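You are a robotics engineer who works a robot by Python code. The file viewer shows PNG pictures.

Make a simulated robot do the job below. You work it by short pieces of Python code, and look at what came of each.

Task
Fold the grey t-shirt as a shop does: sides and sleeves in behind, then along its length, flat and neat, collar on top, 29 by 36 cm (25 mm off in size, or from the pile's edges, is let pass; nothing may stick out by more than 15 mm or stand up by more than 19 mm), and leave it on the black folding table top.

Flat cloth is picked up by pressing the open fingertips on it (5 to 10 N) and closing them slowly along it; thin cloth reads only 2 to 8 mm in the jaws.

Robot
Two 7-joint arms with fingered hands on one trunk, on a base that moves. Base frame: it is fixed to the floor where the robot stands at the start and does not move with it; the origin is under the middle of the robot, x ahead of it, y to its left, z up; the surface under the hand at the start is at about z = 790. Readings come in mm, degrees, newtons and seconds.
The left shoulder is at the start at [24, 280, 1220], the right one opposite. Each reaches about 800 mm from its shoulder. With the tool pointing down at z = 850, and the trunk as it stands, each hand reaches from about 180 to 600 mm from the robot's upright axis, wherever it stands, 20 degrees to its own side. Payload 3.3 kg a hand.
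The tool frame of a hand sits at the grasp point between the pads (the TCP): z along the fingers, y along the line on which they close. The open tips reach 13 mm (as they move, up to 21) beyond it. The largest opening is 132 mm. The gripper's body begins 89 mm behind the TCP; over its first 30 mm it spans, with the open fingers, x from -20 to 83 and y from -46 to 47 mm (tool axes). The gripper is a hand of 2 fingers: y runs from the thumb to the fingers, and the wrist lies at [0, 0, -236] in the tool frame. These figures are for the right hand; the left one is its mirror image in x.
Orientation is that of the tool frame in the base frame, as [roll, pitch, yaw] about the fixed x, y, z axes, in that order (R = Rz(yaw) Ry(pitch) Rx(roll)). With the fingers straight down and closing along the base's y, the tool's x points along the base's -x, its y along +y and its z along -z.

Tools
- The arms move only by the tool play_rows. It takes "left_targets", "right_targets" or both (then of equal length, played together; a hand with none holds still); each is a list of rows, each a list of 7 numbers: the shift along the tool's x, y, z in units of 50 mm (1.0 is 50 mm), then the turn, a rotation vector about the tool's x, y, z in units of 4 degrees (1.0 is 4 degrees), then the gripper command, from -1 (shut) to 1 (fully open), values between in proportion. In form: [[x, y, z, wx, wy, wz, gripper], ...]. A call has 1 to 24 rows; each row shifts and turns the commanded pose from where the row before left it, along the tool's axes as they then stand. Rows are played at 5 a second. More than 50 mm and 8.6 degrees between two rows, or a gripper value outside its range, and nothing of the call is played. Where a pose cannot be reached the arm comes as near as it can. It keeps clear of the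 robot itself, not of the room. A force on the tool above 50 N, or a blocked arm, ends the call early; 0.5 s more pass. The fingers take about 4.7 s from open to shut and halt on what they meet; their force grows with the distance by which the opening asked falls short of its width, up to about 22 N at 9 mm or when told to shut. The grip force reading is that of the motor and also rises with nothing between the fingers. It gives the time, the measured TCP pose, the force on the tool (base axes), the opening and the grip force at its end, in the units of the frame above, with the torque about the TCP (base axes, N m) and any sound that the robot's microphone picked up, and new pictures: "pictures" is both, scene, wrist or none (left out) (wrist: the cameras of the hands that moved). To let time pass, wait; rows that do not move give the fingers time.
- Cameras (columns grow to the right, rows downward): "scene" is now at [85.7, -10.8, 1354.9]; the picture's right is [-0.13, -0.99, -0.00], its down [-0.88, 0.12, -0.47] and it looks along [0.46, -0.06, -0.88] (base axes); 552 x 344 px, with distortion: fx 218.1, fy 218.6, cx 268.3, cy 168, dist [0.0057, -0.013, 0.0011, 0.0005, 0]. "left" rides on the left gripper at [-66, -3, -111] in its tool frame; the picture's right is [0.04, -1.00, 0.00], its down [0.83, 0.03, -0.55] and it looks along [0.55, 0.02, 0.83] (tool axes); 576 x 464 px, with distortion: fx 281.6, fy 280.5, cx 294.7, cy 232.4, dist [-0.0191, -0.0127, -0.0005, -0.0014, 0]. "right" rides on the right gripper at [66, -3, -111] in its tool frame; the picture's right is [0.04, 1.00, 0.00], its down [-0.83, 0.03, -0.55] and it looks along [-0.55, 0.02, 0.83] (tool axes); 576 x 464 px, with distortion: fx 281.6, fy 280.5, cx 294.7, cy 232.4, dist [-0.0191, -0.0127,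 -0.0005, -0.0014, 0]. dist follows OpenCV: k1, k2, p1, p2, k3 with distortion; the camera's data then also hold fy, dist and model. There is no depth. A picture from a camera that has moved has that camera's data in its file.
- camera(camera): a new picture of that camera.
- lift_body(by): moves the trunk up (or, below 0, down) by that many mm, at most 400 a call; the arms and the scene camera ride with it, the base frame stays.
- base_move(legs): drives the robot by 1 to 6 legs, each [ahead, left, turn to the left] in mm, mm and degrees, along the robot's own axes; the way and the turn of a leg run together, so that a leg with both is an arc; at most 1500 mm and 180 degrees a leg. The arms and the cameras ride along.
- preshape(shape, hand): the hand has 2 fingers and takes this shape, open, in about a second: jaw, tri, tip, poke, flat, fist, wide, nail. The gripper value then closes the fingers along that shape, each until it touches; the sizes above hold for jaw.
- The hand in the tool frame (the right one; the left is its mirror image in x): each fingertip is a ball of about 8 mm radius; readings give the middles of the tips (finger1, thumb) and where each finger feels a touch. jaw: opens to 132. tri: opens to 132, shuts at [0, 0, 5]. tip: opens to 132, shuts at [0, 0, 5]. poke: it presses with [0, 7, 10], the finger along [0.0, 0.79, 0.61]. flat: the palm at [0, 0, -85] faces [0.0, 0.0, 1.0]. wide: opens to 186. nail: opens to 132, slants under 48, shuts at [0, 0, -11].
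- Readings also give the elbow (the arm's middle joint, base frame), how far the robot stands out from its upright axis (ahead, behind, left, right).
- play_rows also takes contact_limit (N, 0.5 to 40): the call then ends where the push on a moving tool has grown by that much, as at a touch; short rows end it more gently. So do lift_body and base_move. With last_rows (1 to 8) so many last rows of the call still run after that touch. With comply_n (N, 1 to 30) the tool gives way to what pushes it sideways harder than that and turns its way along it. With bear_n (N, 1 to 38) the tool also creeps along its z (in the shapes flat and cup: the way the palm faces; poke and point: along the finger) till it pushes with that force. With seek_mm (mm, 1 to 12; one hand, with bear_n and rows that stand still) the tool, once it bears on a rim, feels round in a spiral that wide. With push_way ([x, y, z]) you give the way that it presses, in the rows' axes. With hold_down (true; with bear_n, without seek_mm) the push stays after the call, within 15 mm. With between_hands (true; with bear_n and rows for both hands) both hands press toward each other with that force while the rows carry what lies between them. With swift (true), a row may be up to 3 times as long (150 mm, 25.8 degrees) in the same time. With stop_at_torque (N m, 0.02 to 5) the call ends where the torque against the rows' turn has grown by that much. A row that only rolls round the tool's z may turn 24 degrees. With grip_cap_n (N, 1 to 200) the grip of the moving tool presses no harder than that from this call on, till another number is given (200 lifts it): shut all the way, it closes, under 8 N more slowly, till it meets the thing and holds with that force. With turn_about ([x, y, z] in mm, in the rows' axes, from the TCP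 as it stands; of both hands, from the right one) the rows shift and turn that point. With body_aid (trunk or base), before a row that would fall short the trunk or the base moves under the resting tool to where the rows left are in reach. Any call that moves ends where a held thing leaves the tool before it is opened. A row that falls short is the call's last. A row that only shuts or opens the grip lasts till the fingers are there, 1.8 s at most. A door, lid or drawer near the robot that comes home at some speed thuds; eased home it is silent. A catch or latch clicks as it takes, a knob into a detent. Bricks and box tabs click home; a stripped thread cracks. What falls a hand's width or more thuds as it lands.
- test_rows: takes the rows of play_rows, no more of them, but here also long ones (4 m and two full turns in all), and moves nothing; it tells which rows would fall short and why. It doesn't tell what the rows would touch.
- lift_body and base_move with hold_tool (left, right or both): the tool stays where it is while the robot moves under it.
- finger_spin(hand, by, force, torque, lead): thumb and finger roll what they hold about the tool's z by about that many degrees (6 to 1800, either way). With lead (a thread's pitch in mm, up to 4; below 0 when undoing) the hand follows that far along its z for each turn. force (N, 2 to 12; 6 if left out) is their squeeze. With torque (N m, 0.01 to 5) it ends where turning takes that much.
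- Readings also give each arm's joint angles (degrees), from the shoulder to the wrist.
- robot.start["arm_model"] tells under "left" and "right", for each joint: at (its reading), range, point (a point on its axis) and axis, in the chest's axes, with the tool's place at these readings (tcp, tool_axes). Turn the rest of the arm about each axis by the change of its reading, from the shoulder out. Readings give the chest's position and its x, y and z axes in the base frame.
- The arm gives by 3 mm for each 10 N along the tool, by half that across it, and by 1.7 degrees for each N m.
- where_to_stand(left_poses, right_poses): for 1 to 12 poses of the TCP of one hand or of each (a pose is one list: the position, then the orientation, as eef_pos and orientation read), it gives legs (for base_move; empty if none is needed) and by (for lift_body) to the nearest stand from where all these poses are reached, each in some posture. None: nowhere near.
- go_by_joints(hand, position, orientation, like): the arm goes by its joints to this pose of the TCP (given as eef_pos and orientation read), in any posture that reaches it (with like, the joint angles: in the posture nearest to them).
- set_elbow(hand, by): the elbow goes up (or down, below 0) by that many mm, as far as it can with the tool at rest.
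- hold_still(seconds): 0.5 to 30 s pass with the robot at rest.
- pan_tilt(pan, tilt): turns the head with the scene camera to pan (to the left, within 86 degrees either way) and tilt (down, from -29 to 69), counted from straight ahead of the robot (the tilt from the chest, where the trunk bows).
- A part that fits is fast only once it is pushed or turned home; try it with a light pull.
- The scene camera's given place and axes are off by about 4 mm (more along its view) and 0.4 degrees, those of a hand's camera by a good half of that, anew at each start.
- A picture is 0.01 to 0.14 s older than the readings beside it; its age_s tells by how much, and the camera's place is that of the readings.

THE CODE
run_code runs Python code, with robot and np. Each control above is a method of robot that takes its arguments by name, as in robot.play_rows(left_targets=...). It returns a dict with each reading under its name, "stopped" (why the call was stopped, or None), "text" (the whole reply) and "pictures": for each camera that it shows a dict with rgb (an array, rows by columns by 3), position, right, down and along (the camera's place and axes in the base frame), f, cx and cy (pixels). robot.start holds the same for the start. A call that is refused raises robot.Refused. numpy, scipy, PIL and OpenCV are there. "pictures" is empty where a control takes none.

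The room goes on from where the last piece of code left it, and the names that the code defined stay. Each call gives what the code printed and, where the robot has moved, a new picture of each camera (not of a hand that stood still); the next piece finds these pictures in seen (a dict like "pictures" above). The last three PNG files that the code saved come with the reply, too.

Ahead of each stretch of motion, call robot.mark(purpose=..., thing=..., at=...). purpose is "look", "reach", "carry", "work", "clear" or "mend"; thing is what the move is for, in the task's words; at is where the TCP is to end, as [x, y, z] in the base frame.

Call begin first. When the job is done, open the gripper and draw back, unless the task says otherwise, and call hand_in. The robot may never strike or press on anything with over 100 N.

Request:
begin()

```text
The code runs in /workdir/runs/start0.
clock: 0.0
left_eef_pos: [406.1, 53.5, 1116.4]
left_orientation: [179.9, 0.0, -180.0]
left_ft_force: [0.0, 0.0, 0.0]
left_ft_torque: [0.0, 0.0, 0.0]
left_opening: 132.0
left_grasp_force: 0.2
left_shape: jaw
left_fingertips: [[-0.1, 74.3, 5.3], [0.0, -75.4, 4.9]]
left_joint angles: [138.4, -9.8, -123.8, 72.1, -64.6, 56.6, -99.5]
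left_elbow: [228.0, 208.0, 1417.0]
right_eef_pos: [413.8, -387.8, 1115.4]
right_orientation: [179.9, 0.2, -180.0]
right_ft_force: [0.0, 0.0, 0.0]
right_ft_torque: [0.0, 0.0, 0.0]
right_opening: 132.0
right_grasp_force: 0.1
right_shape: jaw
right_fingertips: [[-0.4, 74.0, 5.1], [-0.1, -74.2, 5.7]]
right_joint angles: [-37.6, 146.2, 43.1, 82.6, -83.9, 41.3, 33.5]
right_elbow: [198.0, -426.0, 1404.0]
trunk travel left (down, up): [-501.0, 260.0]
robot x, y, heading: [0.7, -0.0, 0.2]
stands out: [500.0, 280.0, 340.0, 500.0]
chest position: [8.7, -2.0, 1219.1]
chest axes: [[0.9997, 0.0, -0.0233], [0.0, 1.0, 0.0016], [0.0233, -0.0016, 0.9997]]
head pan, tilt: [-7.6, 61.9]
at 0 s; pictures: scene, right, left
```

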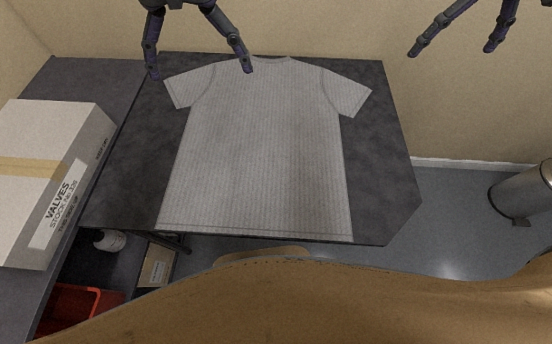

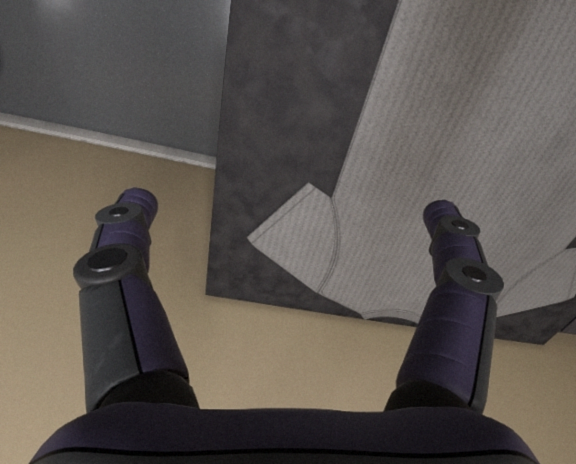

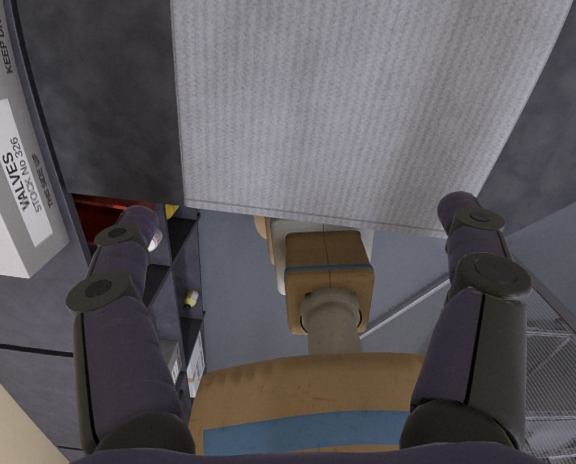

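```python
import numpy as np, cv2, json
from PIL import Image
S=robot.start
print(S.keys())
for k,v in S['pictures'].items():
    print(k,{a:(b if a!='rgb' else b.shape) for a,b in v.items()})
print(json.dumps(S['arm_model'],default=lambda o:np.array(o).tolist()))
print(S['text'])
def up(p,name,s=3):
    im=cv2.resize(p['rgb'],None,fx=s,fy=s,interpolation=cv2.INTER_CUBIC)
    Image.fromarray(im).save(name)
up(S['pictures']['scene'],'s.png',3)
up(S['pictures']['right'],'r.png',2)
up(S['pictures']['left'],'l.png',2)
```

```text
dict_keys(['stopped', 'text', 'clock', 'left_eef_pos', 'left_orientation', 'left_ft_force', 'left_ft_torque', 'left_opening', 'left_grasp_force', 'left_shape', 'left_fingertips', 'left_joint angles', 'left_elbow', 'right_eef_pos', 'right_orientation', 'right_ft_force', 'right_ft_torque', 'right_opening', 'right_grasp_force', 'right_shape', 'right_fingertips', 'right_joint angles', 'right_elbow', 'trunk travel left (down, up)', 'robot x, y, heading', 'stands out', 'chest position', 'chest axes', 'head pan, tilt', 'pictures', 'arm_model'])
scene {'position': array([  85.7,  -10.8, 1354.9]), 'right': array([-0.132 , -0.9913, -0.0011]), 'down': array([-0.8766,  0.1172, -0.4668]), 'along': array([ 0.4628, -0.0606, -0.8844]), 'f': 218.1, 'cx': 268.3, 'cy': 168.0, 'fy': 218.6, 'dist': array([ 0.0057, -0.013 ,  0.0011,  0.0005,  0.    ]), 'model': 'radial', 'age_s': 0.075, 'rgb': (344, 552, 3)}
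right {'position': array([ 347.7, -390.9, 1226.5]), 'right': array([-4.290e-02,  9.991e-01, -6.000e-04]), 'down': array([0.8309, 0.0359, 0.5554]), 'along': array([ 0.5549,  0.0233, -0.8316]), 'f': 281.6, 'cx': 294.7, 'cy': 232.4, 'fy': 280.5, 'dist': array([-0.0191, -0.0127, -0.0005, -0.0014,  0.    ]), 'model': 'radial', 'age_s': 0.083, 'rgb': (464, 576, 3)}
left {'position': array([ 472.8,   51.4, 1227.8]), 'right': array([-3.930e-02, -9.993e-01, -9.000e-04]), 'down': array([-0.8327,  0.0322,  0.5528]), 'along': array([-0.5524,  0.0225, -0.8334]), 'f': 281.6, 'cx': 294.7, 'cy': 232.4, 'fy': 280.5, 'dist': array([-0.0191, -0.0127, -0.0005, -0.0014,  0.    ]), 'model': 'radial', 'age_s': 0.091, 'rgb': (464, 576, 3)}
{"left": {"at": [138.38, -9.78, -123.78, 72.1, -64.58, 56.57, -99.49], "range": [[-66.0, 170.0], [-23.0, 147.0], [-147.0, 147.0], [2.0, 144.0], [-84.0, 84.0], [-115.0, 115.0], [-172.0, 172.0]], "point": [[15.4, 216.1, 0.5], [15.4, 282.2, 0.4], [72.3, 267.4, 65.0], [214.3, 209.8, 202.4], [329.7, 47.7, 182.4], [389.0, 57.3, 145.0], [390.5, 57.3, 90.0]], "axis": [[0.0, -1.0, 0.0016], [-0.75, 0.0011, 0.6614], [-0.6518, 0.1687, -0.7394], [0.6859, 0.5471, -0.4798], [-0.5208, -0.0914, -0.8488], [-0.1645, 0.9864, -0.0053], [-0.027, 0.0009, 0.9996]], "slides": [false, false, false, false, false, false, false], "tcp": [395.4, 57.1, -91.3], "tool_axes": [[-0.9996, 0.0002, -0.027], [0.0003, 1.0, -0.0009], [0.027, -0.0009, -0.9996]]}, "right": {"at": [-37.61, 146.16, 43.07, 82.55, -83.85, 41.33, 33.53], "range": [[-66.0, 170.0], [-23.0, 147.0], [-147.0, 147.0], [2.0, 144.0], [-84.0, 84.0], [-115.0, 115.0], [-172.0, 172.0]], "point": [[15.4, -212.2, 1.2], [15.4, -278.3, 1.3], [59.4, -326.8, 59.1], [185.2, -424.1, 189.7], [368.6, -344.7, 197.8], [396.0, -383.8, 145.5], [397.7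, -383.9, 90.5]], "axis": [[0.0, -1.0, 0.0016], [-0.7945, 0.001, 0.6073], [0.5044, -0.5558, 0.6608], [-0.2955, 0.608, 0.7369], [0.395, -0.6246, 0.6737], [0.8332, 0.5524, 0.0236], [0.0298, -0.0021, -0.9996]], "slides": [false, false, false, false, false, false, false], "tcp": [403.1, -384.2, -90.7], "tool_axes": [[-0.9996, -0.0001, -0.0298], [-0.0001, 1.0, -0.0021], [0.0298, -0.0021, -0.9996]]}}
clock: 0.0
left_eef_pos: [406.1, 53.5, 1116.4]
left_orientation: [179.9, 0.0, -180.0]
left_ft_force: [0.0, 0.0, 0.0]
left_ft_torque: [0.0, 0.0, 0.0]
left_opening: 132.0
left_grasp_force: 0.2
left_shape: jaw
left_fingertips: [[-0.1, 74.3, 5.3], [0.0, -75.4, 4.9]]
left_joint angles: [138.4, -9.8, -123.8, 72.1, -64.6, 56.6, -99.5]
left_elbow: [228.0, 208.0, 1417.0]
right_eef_pos: [413.8, -387.8, 1115.4]
right_orientation: [179.9, 0.2, -180.0]
right_ft_force: [0.0, 0.0, 0.0]
right_ft_torque: [0.0, 0.0, 0.0]
right_opening: 132.0
right_grasp_force: 0.1
right_shape: jaw
right_fingertips: [[-0.4, 74.0, 5.1], [-0.1, -74.2, 5.7]]
right_joint angles: [-37.6, 146.2, 43.1, 82.6, -83.9, 41.3, 33.5]
right_elbow: [198.0, -426.0, 1404.0]
trunk travel left (down, up): [-501.0, 260.0]
robot x, y, heading: [0.7, -0.0, 0.2]
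stands out: [500.0, 280.0, 340.0, 500.0]
chest position: [8.7, -2.0, 1219.1]
chest axes: [[0.9997, 0.0, -0.0233], [0.0, 1.0, 0.0016], [0.0233, -0.0016, 0.9997]]
head pan, tilt: [-7.6, 61.9]
at 0 s; pictures: s.png, r.png, l.png
```

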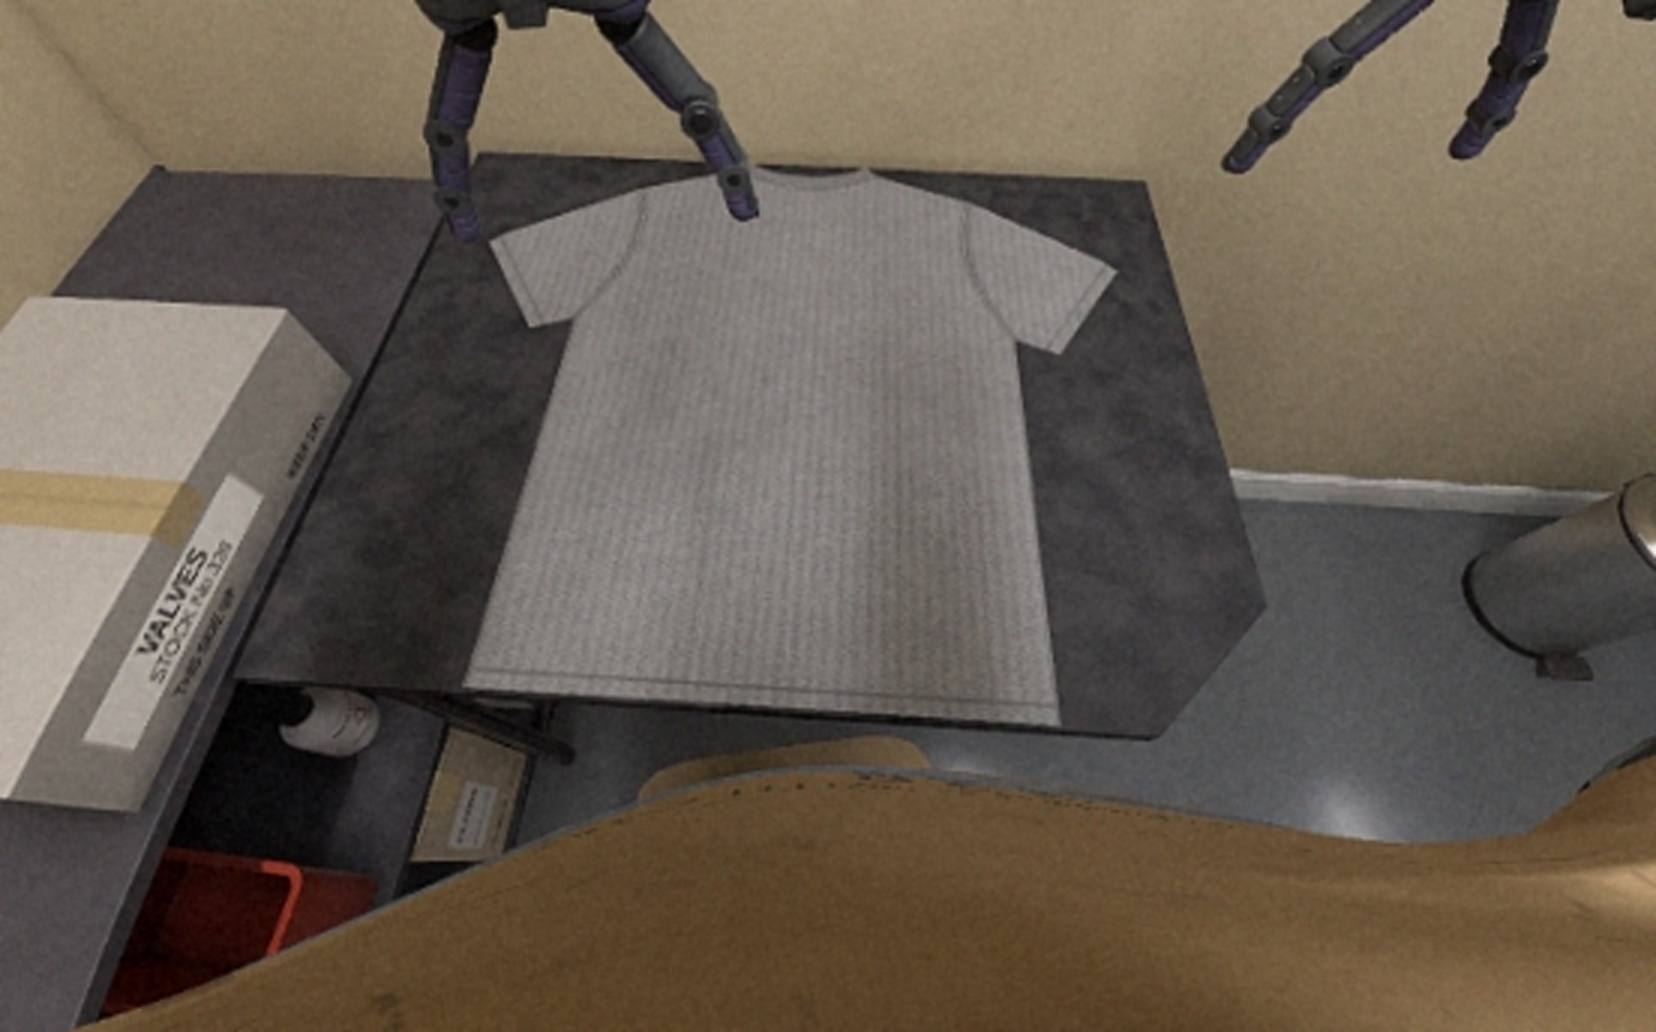

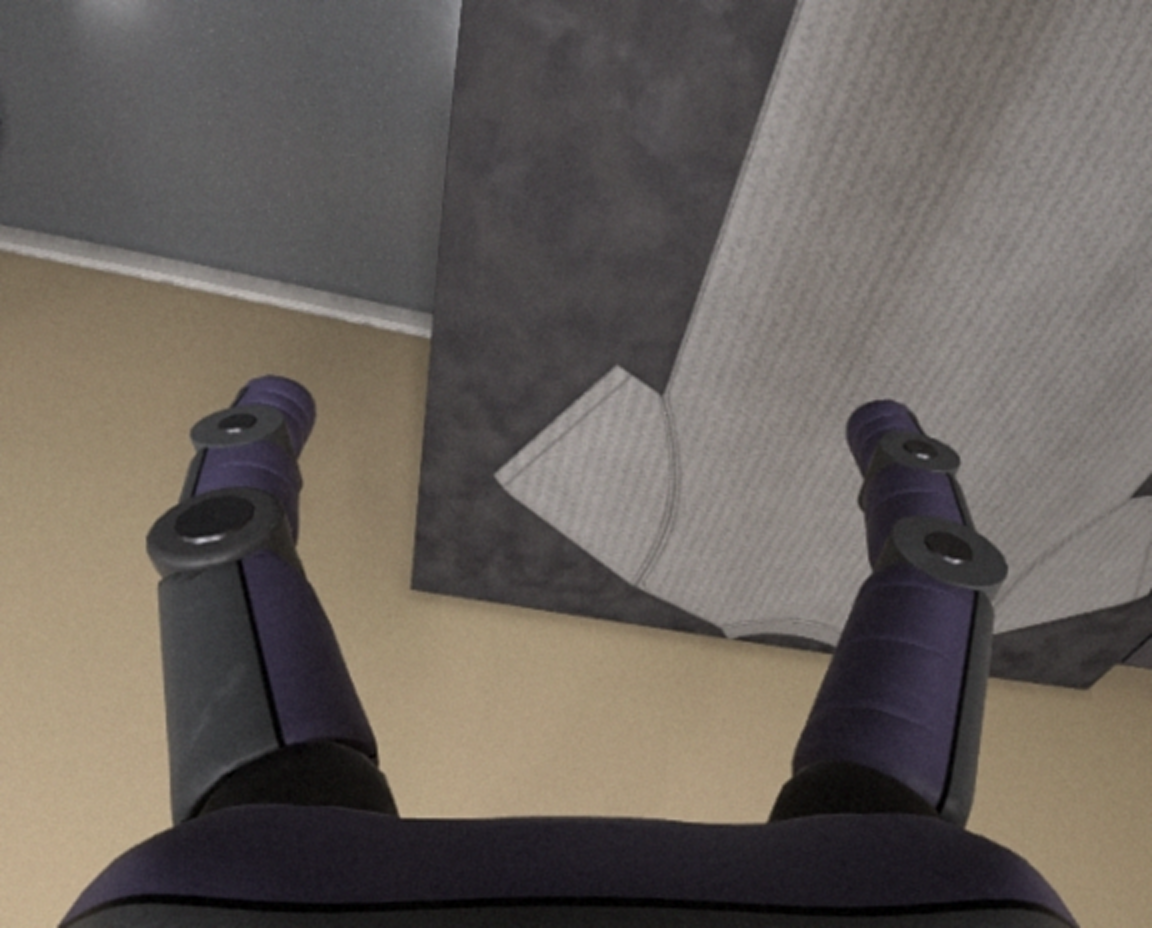

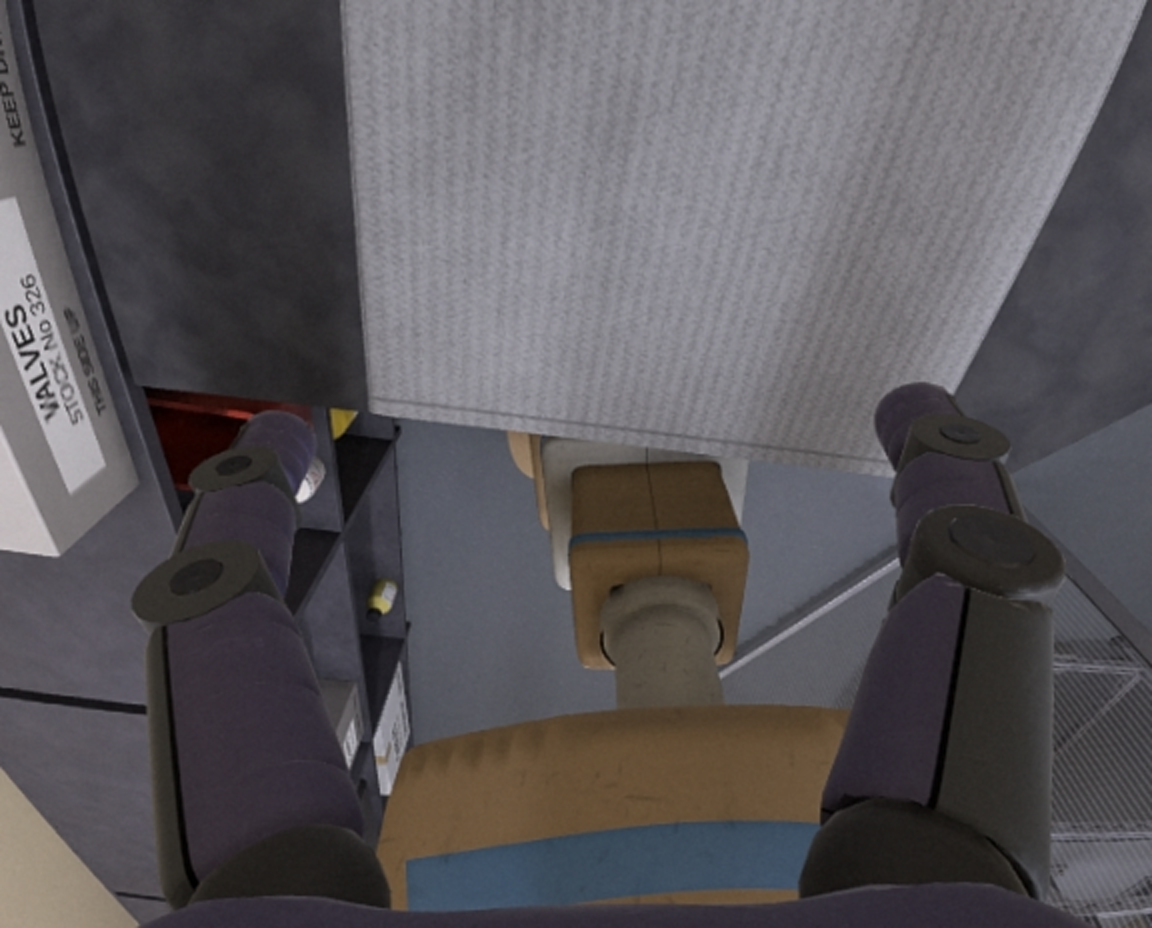

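```python
def K(p): return np.array([[p['f'],0,p['cx']],[0,p.get('fy',p['f']),p['cy']],[0,0,1.]])
def Rc(p): return np.array([p['right'],p['down'],p['along']])
def ray(p,u,v):
    n=cv2.undistortPoints(np.array([[[u,v]]],float),K(p),np.array(p['dist'],float))[0,0]
    d=Rc(p).T@np.array([n[0],n[1],1.]); return d/np.linalg.norm(d)
def bp(p,u,v,z):
    d=ray(p,u,v); o=np.array(p['position']); return o+d*(z-o[2])/d[2]
def proj(p,P):
    P=np.atleast_2d(np.array(P,float)); c=(P-p['position'])@Rc(p).T
    z=np.maximum(c[:,2],1e-3); x=c[:,0]/z; y=c[:,1]/z
    k1,k2,p1,p2,k3=p['dist']; r2=np.minimum(x*x+y*y,3.0)
    f=1+k1*r2+k2*r2*r2
    xd=x*f+2*p1*x*y+p2*(r2+2*x*x); yd=y*f+p1*(r2+2*y*y)+2*p2*x*y
    return np.stack([xd*p['f']+p['cx'],yd*p.get('fy',p['f'])+p['cy']],1)
def tri(obs):
    A=np.zeros((3,3));b=np.zeros(3)
    for p,u,v in obs:
        d=ray(p,u,v);M=np.eye(3)-np.outer(d,d);A+=M;b+=M@np.array(p['position'])
    X=np.linalg.solve(A,b)
    return X,[np.round(proj(p,X)[0]-[u,v],1) for p,u,v in obs]
P0=S['pictures']
sc,rc,lc=P0['scene'],P0['right'],P0['left']
def s3(u,v): return ((u+.5)/3-.5,(v+.5)/3-.5)
def s2(u,v): return ((u+.5)/2-.5,(v+.5)/2-.5)
print('R sleeve top',tri([(sc,*s3(1117,271)),(rc,*s2(495,476))]))
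print('R sleeve bot',tri([(sc,*s3(1060,353)),(rc,*s2(618,365))]))
print('R armpit',tri([(sc,*s3(1017,342)),(rc,*s2(664,396))]))
print('table far right',tri([(sc,*s3(1145,181)),(rc,*s2(411,588))]))
print('table far left',tri([(sc,*s3(479,153)),(rc,*s2(1086,688))]))
print('hem L',tri([(sc,*s3(465,686)),(lc,*s2(369,412))]))
print('collar R',tri([(sc,*s3(866,169)),(rc,*s2(728,637))]))
def top(p,z,name=None,xr=(100,1000),yr=(-550,550),s=1.2,grid=True,gain=1.0):
    H=int((xr[1]-xr[0])*s);W=int((yr[1]-yr[0])*s)
    xs=xr[1]-(np.arange(H)+.5)/s; ys=yr[1]-(np.arange(W)+.5)/s
    X,Y=np.meshgrid(xs,ys,indexing='ij')
    uv=proj(p,np.stack([X.ravel(),Y.ravel(),np.full(X.size,z)],1)).astype(np.float32)
    im=cv2.remap(p['rgb'],uv[:,0].reshape(H,W),uv[:,1].reshape(H,W),cv2.INTER_CUBIC)
    im=np.clip(im.astype(float)*gain,0,255).astype(np.uint8)
    if grid:
        ov=im.copy()
        for x in range(int(np.ceil(xr[0]/50)*50),int(xr[1])+1,50):
            r=int((xr[1]-x)*s); cv2.line(ov,(0,r),(W,r),(0,255,255),1)
        for y in range(int(np.ceil(yr[0]/50)*50),int(yr[1])+1,50):
            c=int((yr[1]-y)*s); cv2.line(ov,(c,0),(c,H),(0,255,255),1)
        im=cv2.addWeighted(ov,.22,im,.78,0)
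        for x in range(int(np.ceil(xr[0]/50)*50),int(xr[1])+1,50):
            r=int((xr[1]-x)*s); cv2.putText(im,str(x),(2,r-2),0,.4,(255,255,0),1)
        for y in range(int(np.ceil(yr[0]/50)*50),int(yr[1])+1,50):
            c=int((yr[1]-y)*s); cv2.putText(im,str(y),(c+2,12),0,.4,(255,255,0),1)
    if name: Image.fromarray(im).save(name)
    return im
top(sc,790,'t1.png');top(rc,790,'t2.png');top(lc,790,'t3.png');
```

```text
R sleeve top (array([ 659.54992654, -470.0584305 ,  779.92810187]), [array([-0.3, -0.6]), array([-0.4, -1.1])])
R sleeve bot (array([ 540.07488863, -359.28323227,  781.8952545 ]), [array([-0.1, -0.1]), array([-0.1, -0.3])])
R armpit (array([ 567.08499364, -317.26212674,  778.78054878]), [array([-0.4, -0.7]), array([-0.5, -1.4])])
table far right (array([ 824.77429269, -573.97331284,  773.49881605]), [array([-0.1, -0.4]), array([-0.2, -0.7])])
table far left (array([999.49218111, 330.09697683, 772.94550097]), [array([0.4, 1.1]), array([0.5, 1.5])])
hem L (array([246.74412081, 257.46160645, 791.77182189]), [array([ 1.3, -0. ]), array([-1.7,  0.4])])
collar R (array([ 891.1992576 , -200.23284276,  777.52801728]), [array([-0.,  0.]), array([-0. ,  0.1])])
at 0 s; pictures: t1.png, t2.png, t3.png
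```

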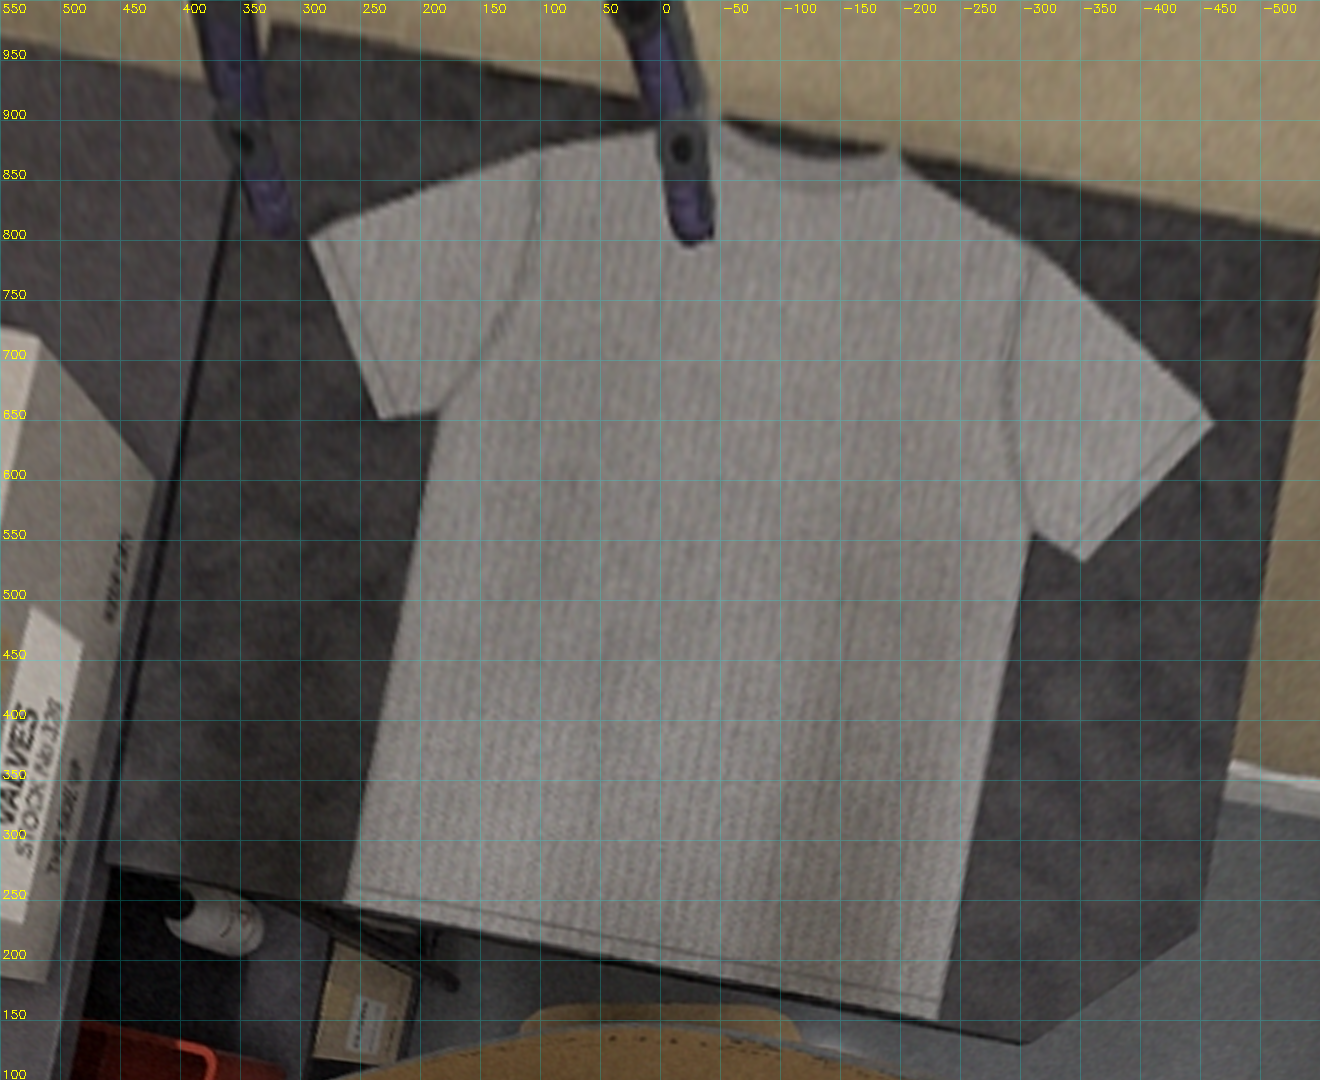

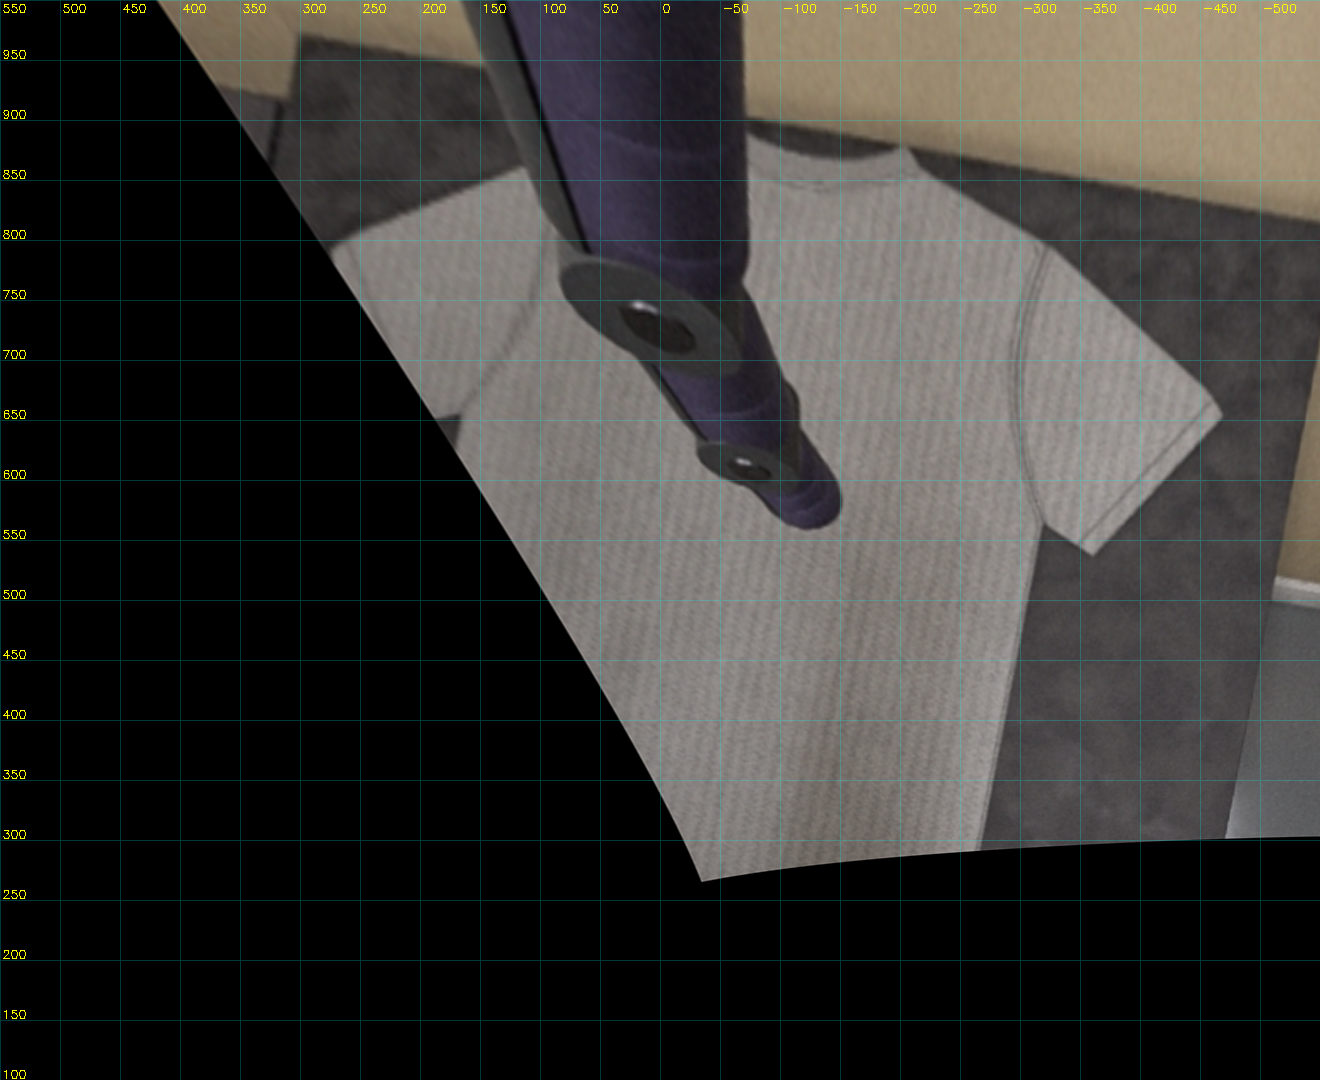

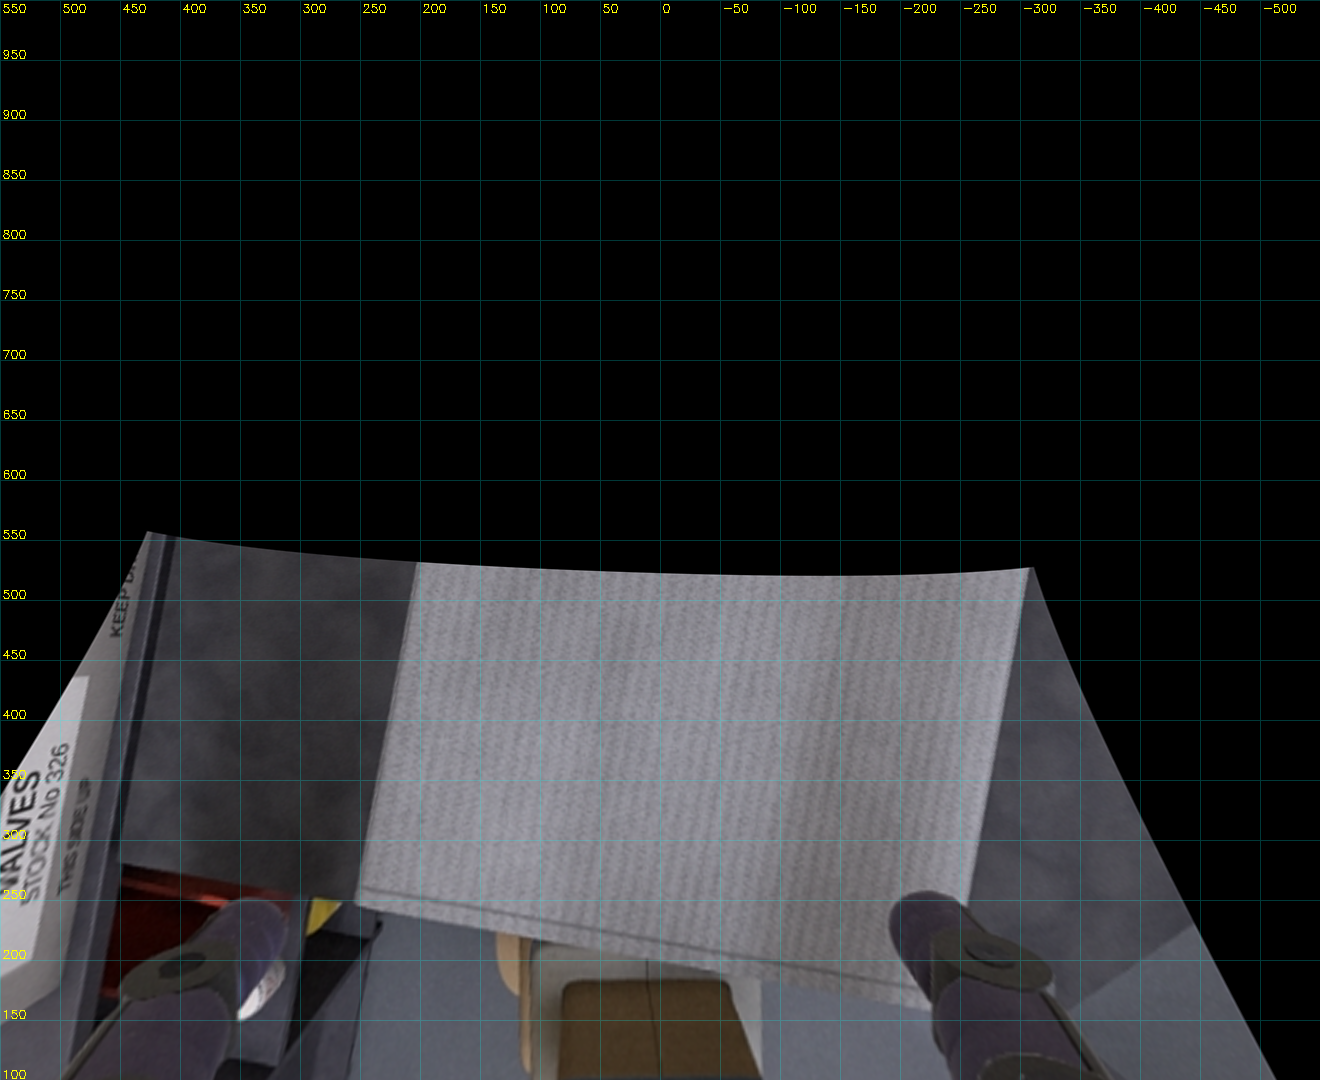

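```python
from scipy.spatial.transform import Rotation as Rot
np.set_printoptions(precision=1,suppress=True,linewidth=160)
for z in (780,785,790):
    print('z',z)
    for n,(u,v) in dict(hemL=(465,686),hemR=(1060,724),pitL=(573,319),pitR=(1017,342),slLb=(530,327),slLt=(490,241),slRb=(1060,353),slRt=(1117,271),shL=(645,189),shR=(968,202),nkR=(866,169),nkL=(757,166),tFL=(479,153),tFR=(1145,181),tNL=(240,678),tNR1=(1157,738),tNR2=(1266,605)).items():
        print(n,bp(sc,*s3(u,v),z)[:2],end='; ')
    print()
    for n,(u,v) in dict(slRt=(495,476),slRb=(618,365),pitR=(664,396),shR=(640,587),nkR=(728,637),tFR=(411,588),tFL=(1086,688)).items():
        print(n,bp(rc,*s2(u,v),z)[:2],end='; ')
    print()
    for n,(u,v) in dict(hemL=(369,412),tNL=(138,386),eL=(341,0),eR=(1147,0),eR2=(955,392)).items():
        print(n,bp(lc,*s2(u,v),z)[:2],end='; ')
    print()
# wall foot on floor
print('wall foot',bp(sc,*s3(1240,499),0),bp(sc,*s3(1590,514),0),bp(rc,*s2(0,226),0),bp(rc,*s2(430,314),0))
print('bin',bp(sc,*s3(1465,590),0),bp(sc,*s3(1540,655),0))
def eul(R): return Rot.from_matrix(R).as_euler('xyz',degrees=True)
def mat(e): return Rot.from_euler('xyz',e,degrees=True).as_matrix()
for x in (500,600,700,800,875):
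    for tilt in (0,25,45):
        R=Rot.from_euler('y',-tilt,degrees=True).as_matrix()@mat([180,0,180])
        r=robot.where_to_stand(left_poses=[[x,60,803,*eul(R)]],right_poses=[[x-45,-200,803,*eul(R)]])
        print(x,tilt,{k:v for k,v in r.items() if k not in('pictures','text')})
print(r['text'])
```

```text
z 780
hemL [250.4 266.4]; hemR [ 151.8 -235. ]; pitL [666.2 187.5]; pitR [ 563. -317.]; slLb [660.4 236.6]; slLt [813.3 296.2]; slRb [ 540.9 -360.6]; slRt [ 656.6 -469.9]; shL [887. 100.]; shR [ 803.9 -320.5]; nkR [ 888.  -199.4]; nkL [914.3 -52.8]; tFL [995.8 328.3]; tFR [ 814.1 -567.1]; tNL [283.3 464.3]; tNR1 [ 130.3 -311.8]; tNR2 [ 228.2 -455.3]; 
slRt [ 662.1 -469.4]; slRb [ 541.5 -358.9]; pitR [ 569.1 -316.3]; shR [ 807.2 -315.4]; nkR [ 888.  -201.4]; tFR [ 820.1 -571.3]; tFL [982.6 313.2]; 
hemL [241.4 259.7]; tNL [275.9 460.1]; eL [532.7 205.1]; eR [ 528.1 -316.4]; eR2 [ 241.6 -263.9]; 
z 785
hemL [249.  263.9]; hemR [ 151.3 -233.1]; pitL [661.1 185.8]; pitR [ 558.9 -314.3]; slLb [655.4 234.5]; slLt [807.  293.6]; slRb [ 536.9 -357.5]; slRt [ 651.6 -465.9]; shL [880.  99.]; shR [ 797.6 -317.8]; nkR [ 881.  -197.8]; nkL [907.1 -52.5]; tFL [987.9 325.3]; tFR [ 807.8 -562.3]; tNL [281.6 460.2]; tNR1 [ 129.9 -309.2]; tNR2 [ 226.9 -451.5]; 
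slRt [ 658.6 -468.5]; slRb [ 539.3 -359.2]; pitR [ 566.7 -317.1]; shR [ 802.  -316.3]; nkR [ 881.9 -203.5]; tFR [ 814.8 -569.3]; tFL [975.5 305.4]; 
hemL [243.9 257.4]; tNL [278.1 455.5]; eL [532.1 203.4]; eR [ 527.4 -312.3]; eR2 [ 244.2 -260.4]; 
z 790
hemL [247.6 261.5]; hemR [ 150.7 -231.1]; pitL [656.1 184.1]; pitR [ 554.7 -311.6]; slLb [650.4 232.3]; slLt [800.7 290.9]; slRb [ 533.  -354.5]; slRt [ 646.6 -462. ]; shL [873.  98.]; shR [ 791.4 -315.1]; nkR [ 874.1 -196.2]; nkL [899.9 -52.1]; tFL [979.9 322.4]; tFR [ 801.4 -557.4]; tNL [279.9 456. ]; tNR1 [ 129.5 -306.6]; tNR2 [ 225.7 -447.6]; 
slRt [ 655.  -467.7]; slRb [ 537.2 -359.6]; pitR [ 564.2 -317.9]; shR [ 796.9 -317.1]; nkR [ 875.9 -205.6]; tFR [ 809.5 -567.3]; tFL [968.3 297.5]; 
hemL [246.5 255.1]; tNL [280.3 451. ]; eL [531.4 201.7]; eR [ 526.8 -308.2]; eR2 [ 246.8 -256.9]; 
wall foot [  676.1 -1116.7     0. ] [  527.7 -1940.3     0. ] [  609.2 -1629.9     0. ] [ 775.8 -728.9   -0. ]
bin [  394.5 -1515.5     0. ] [  236.5 -1594.8     0. ]
500 0 {'stopped': None, 'legs': [[75.0, 0.0, 0.0]], 'by': -200.0}
500 25 {'stopped': None, 'legs': [], 'by': -100.0}
500 45 {'stopped': None, 'legs': [], 'by': 0.0}
600 0 {'stopped': None, 'legs': [[75.0, -75.0, 0.0]], 'by': -200.0}
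600 25 {'stopped': None, 'legs': [[75.0, 0.0, 0.0]], 'by': -200.0}
600 45 {'stopped': None, 'legs': [], 'by': -200.0}
700 0 {'stopped': None, 'legs': None, 'by': None}
700 25 {'stopped': None, 'legs': [[75.0, -75.0, 0.0]], 'by': -200.0}
700 45 {'stopped': None, 'legs': [[75.0, -75.0, 0.0]], 'by': -200.0}
800 0 {'stopped': None, 'legs': None, 'by': None}
800 25 {'stopped': None, 'legs': None, 'by': None}
800 45 {'stopped': None, 'legs': [[75.0, -150.0, 0.0]], 'by': -200.0}
875 0 {'stopped': None, 'legs': None, 'by': None}
875 25 {'stopped': None, 'legs': None, 'by': None}
875 45 {'stopped': None, 'legs': None, 'by': None}
legs: None
by: None
at 0 s; pictures: scene
```

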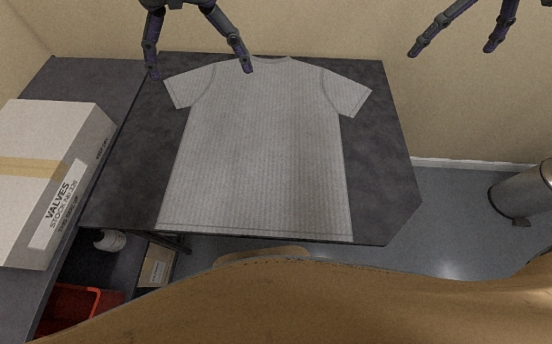

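```python
import time
ZT=785.
TH=np.radians(-10.9)
O=np.array([200.,12.,0]); U=np.array([np.cos(TH),np.sin(TH),0]); V=np.array([-np.sin(TH),np.cos(TH),0]); Z=np.array([0,0,1.])
def W(u,v,h=0): return O+u*U+v*V+(ZT+h)*Z
def uvh(P): P=np.array(P,float)-O; return np.array([P@U,P@V,P[2]-ZT])
for n,(u,v) in dict(hemL=(465,686),hemR=(1060,724),pitL=(573,319),pitR=(1017,342),slLb=(530,327),slLt=(490,241),slRb=(1060,353),slRt=(1117,271),shL=(645,189),shR=(968,202),nkR=(866,169),nkL=(757,166),tFL=(479,153),tFR=(1145,181),tNL=(240,678),tNR1=(1157,738),tNR2=(1266,605)).items():
    print(n,uvh(bp(sc,*s3(u,v),ZT))[:2],end='; ')
print()
RS=Rot.from_euler('z',TH).as_matrix()
def ori(tilt=0,az=0,spin=0):
    # tilt: fingers lean toward azimuth az (shirt frame); spin about the vertical first
    R=Rot.from_euler('z',spin,degrees=True).as_matrix()@mat([180,0,180])
    ax=np.array([np.sin(np.radians(az)),-np.cos(np.radians(az)),0])
    return RS@Rot.from_rotvec(ax*np.radians(tilt)).as_matrix()@R
def ws(L=None,Rr=None):
    kw={}
    if L: kw['left_poses']=[[*map(float,p),*map(float,eul(R))] for p,R in L]
    if Rr: kw['right_poses']=[[*map(float,p),*map(float,eul(R))] for p,R in Rr]
    r=robot.where_to_stand(**kw); return r['legs'],r['by']
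t=time.time()
for u in (450,500,550,600,650,680):
    for tilt in (0,20,35,50,65):
        print(u,tilt,ws([(W(u,125,10),ori(tilt))],[(W(u,-125,10),ori(tilt))]),'| R only',ws(None,[(W(u,-125,10),ori(tilt))]),'| L only',ws([(W(u,125,10),ori(tilt))]))
print(time.time()-t)
```

```text
hemL [  0.5 256.7]; hemR [  -1.5 -249.9]; pitL [419.9 257.8]; pitR [ 414.1 -252.6]; slLb [405.1 304.6]; slLt [542.8 391.3]; slRb [ 400.7 -299.1]; slRt [ 533.8 -383.9]; shL [651.3 214. ]; shR [ 649.2 -210.9]; nkR [708.4 -77.2]; nkL [706.5  70.4]; tFL [714.4 456.7]; tFR [ 705.4 -449. ]; tNL [ -4.6 455.5]; tNR1 [  -8.1 -328.7]; tNR2 [ 114.1 -450. ]; 
450 0 (None, None) | R only ([[75.0, 75.0, 0.0], [0.0, 0.0, 15.0]], -100.0) | L only ([[75.0, 0.0, 0.0], [0.0, 0.0, -30.0]], -200.0)
450 20 ([[75.0, -75.0, 0.0]], -200.0) | R only ([[75.0, 75.0, 0.0]], -100.0) | L only ([[75.0, 0.0, 0.0], [0.0, 0.0, -15.0]], -200.0)
450 35 ([[75.0, -75.0, 0.0]], -200.0) | R only ([[75.0, 75.0, 0.0]], 0.0) | L only ([[75.0, -75.0, 0.0]], -200.0)
450 50 ([[75.0, 0.0, 0.0]], -200.0) | R only ([], -200.0) | L only ([[75.0, 0.0, 0.0]], -200.0)
450 65 ([], -300.0) | R only ([], -200.0) | L only ([], -300.0)
500 0 (None, None) | R only ([[75.0, 75.0, 0.0], [0.0, 0.0, 30.0]], -100.0) | L only ([[0.0, 0.0, -60.0]], -200.0)
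500 20 ([[75.0, -150.0, 0.0]], -200.0) | R only ([[0.0, 0.0, 30.0]], -100.0) | L only ([[75.0, -150.0, 0.0], [0.0, 0.0, -15.0]], -200.0)
500 35 ([[75.0, -75.0, 0.0]], -200.0) | R only ([[75.0, 75.0, 0.0]], -100.0) | L only ([[75.0, 0.0, 0.0], [0.0, 0.0, -15.0]], -200.0)
500 50 ([[75.0, -75.0, 0.0]], -200.0) | R only ([], -300.0) | L only ([[75.0, -75.0, 0.0]], -200.0)
500 65 ([[75.0, 0.0, 0.0]], -200.0) | R only ([], -200.0) | L only ([[75.0, 0.0, 0.0]], -200.0)
550 0 (None, None) | R only ([[75.0, 0.0, 0.0], [0.0, 0.0, 30.0]], -200.0) | L only ([[75.0, 0.0, 0.0], [0.0, 0.0, -60.0]], -200.0)
550 20 (None, None) | R only ([[75.0, 0.0, 0.0], [0.0, 0.0, 15.0]], -200.0) | L only ([[75.0, -75.0, 0.0], [0.0, 0.0, -30.0]], -200.0)
550 35 ([[75.0, -150.0, 0.0]], -200.0) | R only ([[0.0, 0.0, 30.0]], -100.0) | L only ([[75.0, -150.0, 0.0], [0.0, 0.0, -15.0]], -200.0)
550 50 ([[75.0, -75.0, 0.0]], -200.0) | R only ([[75.0, 0.0, 0.0]], -200.0) | L only ([[75.0, 0.0, 0.0], [0.0, 0.0, -15.0]], -200.0)
550 65 ([[75.0, -75.0, 0.0]], -200.0) | R only ([[75.0, 0.0, 0.0]], -200.0) | L only ([[75.0, 0.0, 0.0], [0.0, 0.0, -15.0]], -200.0)
600 0 (None, None) | R only ([[75.0, 0.0, 0.0], [0.0, 0.0, 60.0]], -200.0) | L only ([[75.0, -75.0, 0.0], [0.0, 0.0, -60.0]], -200.0)
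600 20 (None, None) | R only ([[75.0, 0.0, 0.0], [0.0, 0.0, 30.0]], -200.0) | L only ([[75.0, 75.0, 0.0], [0.0, 0.0, -60.0]], -100.0)
600 35 (None, None) | R only ([[75.0, 0.0, 0.0], [0.0, 0.0, 15.0]], -200.0) | L only ([[75.0, -75.0, 0.0], [0.0, 0.0, -30.0]], -200.0)
600 50 ([[75.0, -150.0, 0.0]], -200.0) | R only ([[75.0, 75.0, 0.0], [0.0, 0.0, 15.0]], -100.0) | L only ([[75.0, 0.0, 0.0], [0.0, 0.0, -30.0]], -200.0)
600 65 ([[75.0, -75.0, 0.0]], -200.0) | R only ([[75.0, 75.0, 0.0], [0.0, 0.0, 15.0]], -100.0) | L only ([[75.0, -75.0, 0.0], [0.0, 0.0, -15.0]], -200.0)
650 0 (None, None) | R only ([[75.0, -75.0, 0.0], [0.0, 0.0, 60.0]], -200.0) | L only ([[75.0, -75.0, 0.0], [0.0, 0.0, -60.0]], -200.0)
650 20 (None, None) | R only ([[75.0, 0.0, 0.0], [0.0, 0.0, 60.0]], -200.0) | L only ([[75.0, 0.0, 0.0], [0.0, 0.0, -60.0]], -200.0)
650 35 (None, None) | R only ([[75.0, 0.0, 0.0], [0.0, 0.0, 30.0]], -200.0) | L only ([[75.0, 75.0, 0.0], [0.0, 0.0, -60.0]], -100.0)
650 50 (None, None) | R only ([[75.0, 75.0, 0.0], [0.0, 0.0, 15.0]], -200.0) | L only ([[75.0, -75.0, 0.0], [0.0, 0.0, -30.0]], -200.0)
650 65 (None, None) | R only ([[75.0, 0.0, 0.0], [0.0, 0.0, 15.0]], -200.0) | L only ([[75.0, 0.0, 0.0], [0.0, 0.0, -30.0]], -200.0)
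680 0 (None, None) | R only ([[75.0, -75.0, 0.0], [0.0, 0.0, 60.0]], -200.0) | L only (None, None)
680 20 (None, None) | R only ([[75.0, 0.0, 0.0], [0.0, 0.0, 60.0]], -200.0) | L only ([[75.0, -75.0, 0.0], [0.0, 0.0, -60.0]], -200.0)
680 35 (None, None) | R only ([[75.0, 0.0, 0.0], [0.0, 0.0, 30.0]], -200.0) | L only ([[75.0, 0.0, 0.0], [0.0, 0.0, -60.0]], -200.0)
680 50 (None, None) | R only ([[75.0, 0.0, 0.0], [0.0, 0.0, 30.0]], -200.0) | L only ([[75.0, 75.0, 0.0], [0.0, 0.0, -60.0]], -100.0)
680 65 (None, None) | R only ([[75.0, 0.0, 0.0], [0.0, 0.0, 30.0]], -200.0) | L only ([[75.0, -150.0, 0.0], [0.0, 0.0, -30.0]], -200.0)
18.805798292160034
at 0 s; pictures: scene
```

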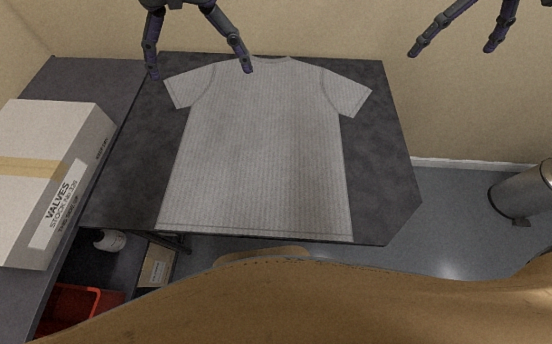

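```python
from scipy.optimize import least_squares
AM=S['arm_model']
def rod(a,t):
    Kx=np.array([[0,-a[2],a[1]],[a[2],0,-a[0]],[-a[1],a[0],0]]); return np.eye(3)+np.sin(t)*Kx+(1-np.cos(t))*Kx@Kx
MM={}
for h in ('left','right'):
    m=AM[h]; ax=np.array(m['axis'],float); ax/=np.linalg.norm(ax,axis=1)[:,None]
    MM[h]=dict(at=np.array(m['at']),rg=np.array(m['range']),pt=np.array(m['point']),ax=ax,tcp=np.array(m['tcp']),R=np.array(m['tool_axes']).T)
def fk(h,q,jac=False):
    m=MM[h];R=np.eye(3);t=np.zeros(3);pts=[];axs=[]
    for i in range(7):
        p=R@m['pt'][i]+t;a=R@m['ax'][i];pts.append(p);axs.append(a)
        Q=rod(a,np.radians(q[i]-m['at'][i]));R=Q@R;t=Q@(t-p)+p
    P=R@m['tcp']+t;RR=R@m['R']
    if jac:
        J=np.array([np.r_[np.cross(a,P-p),a*200] for p,a in zip(pts,axs)]).T*np.pi/180
        return P,RR,np.array(pts),J
    return P,RR,np.array(pts)
CH0=np.array(S['chest position']);CA0=np.array(S['chest axes']).T
for h in MM:
    P,R,pts=fk(h,S[h+'_joint angles']);print(CH0+CA0@P,eul(CA0@R),CH0+CA0@pts[3])
    P,R,pts=fk(h,[0,0,0,0,0,0,0]);print('zero',P,'\n',pts,'\n',np.round(R,2))
def ik(h,P,R,q0,mg=3,it=80):
    q=np.array(q0,float);rg=MM[h]['rg'];lo=rg[:,0]+mg;hi=rg[:,1]-mg;q=np.clip(q,lo,hi)
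    for k in range(it):
        p,r,pts,J=fk(h,q,True)
        e=np.r_[P-p,Rot.from_matrix(R@r.T).as_rotvec()*200]
        if np.linalg.norm(e)<.3:break
        w=np.ones(7)
        for _ in range(3):
            Jw=J*w;dq=w*(Jw.T@np.linalg.solve(Jw@Jw.T+.05*np.eye(6),e))
            bad=((q<=lo+1e-6)&(dq<0))|((q>=hi-1e-6)&(dq>0))
            if not bad.any():break
            w[bad]=0
        dq*=min(1,15/max(1e-9,np.abs(dq).max()));q=np.clip(q+dq,lo,hi)
    return q,np.linalg.norm(e),pts
# body measures from the left hand picture
def atx(p,u,v,x):
    d=ray(p,u,v);o=np.array(p['position']);return o+d*(x-o[0])/d[0]
print('block top centre',atx(lc,*s2(660,603),5))
for px in ((572,538),(747,538),(583,665),(735,665)): print(px,bp(lc,*s2(*px),790))
for px in ((575,465),(720,463)): print(px,atx(lc,*s2(*px),88))
for px in ((660,708),(660,822),(660,900)): print(px,[atx(lc,*s2(*px),x) for x in (100,130,150)])
print([bp(sc,*s3(820,765),z) for z in (1150,1200,1250,1280)])
r=robot.test_rows(right_targets=[[-6,0,6,0,0,0,1]]);print(r['text'])
r=robot.test_rows(right_targets=[[5,6,6,0,0,0,1]]);print(r['text']);print(r.keys())
```

```text
[ 401.8   55.4 1118.7] [179.9   0.2 180. ] [ 227.6  207.4 1416.8]
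zero [  18.3  280.9 -795.9] 
 [[  15.4  216.1    0.5]
 [  15.4  282.2    0.4]
 [  15.8  282.   -87. ]
 [  44.8  281.7 -290.7]
 [  17.2  281.3 -488.8]
 [  17.5  281.3 -559.6]
 [  17.7  281.2 -614.6]] 
 [[-0.  1.  0.]
 [ 1.  0. -0.]
 [-0.  0. -1.]]
[ 409.4 -385.9 1118.5] [-179.9    0.4 -179.9] [ 198.3 -426.2 1403.9]
zero [  18.4 -279.7 -795. ] 
 [[  15.4 -212.2    1.2]
 [  15.4 -278.3    1.3]
 [  15.6 -278.5  -86. ]
 [  44.7 -278.7 -289.8]
 [  17.2 -279.1 -487.9]
 [  17.4 -279.2 -558.7]
 [  17.6 -279.4 -613.7]] 
 [[-0.  1.  0.]
 [ 1.  0. -0.]
 [-0.  0. -1.]]
block top centre [  5.   -6.5 799.7]
(572, 538) [ 94.  85. 790.]
(747, 538) [ 86.8 -94.  790. ]
(583, 665) [-111.8   83.1  790. ]
(735, 665) [-119.9 -103.6  790. ]
(575, 465) [ 88.   85.6 645.5]
(720, 463) [ 88.  -92.7 651.5]
(660, 708) [array([100. ,  15.4, 987.4]), array([ 130. ,   18.3, 1006.7]), array([ 150. ,   20.2, 1019.6])]
(660, 822) [array([ 100. ,   23. , 1064.9]), array([ 130. ,   25.3, 1078. ]), array([ 150. ,   26.8, 1086.7])]
(660, 900) [array([ 100. ,   26.9, 1106. ]), array([ 130. ,   28.9, 1115.8]), array([ 150. ,   30.2, 1122.4])]
[array([ 107.4,  -17.6, 1150. ]), array([ 102.1,  -15.9, 1200. ]), array([  96.8,  -14.3, 1250. ]), array([  93.6,  -13.3, 1280. ])]
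right hand would fall short: row 1 (row 1: joint 2, 5 at its end (1 is at the shoulder); short by 389.0 mm and 1.0 degrees; no clear posture reaches the last pose from here; it does with the base 200.0 mm ahead and 0.0 to the left and the trunk moved by -150.0; with body_aid the robot looks for a place from which the rows are in reach)
right fingertips at the last pose, as now bent (base frame): [[713.0, -313.0, 813.0], [713.0, -461.0, 813.0]]
right hand would fall short: row 1 (row 1: joint 1, 2 at its end (1 is at the shoulder); short by 221.0 mm and 0.0 degrees; another posture of the arm reaches the last pose; with body_aid the robot looks for a place from which the rows are in reach)
right fingertips at the last pose, as now bent (base frame): [[163.0, -13.0, 811.0], [163.0, -161.0, 811.0]]
dict_keys(['stopped', 'text', 'right hand would fall short', 'right fingertips at the last pose, as now bent (base frame)', 'pictures'])
at 0 s; pictures: scene
```

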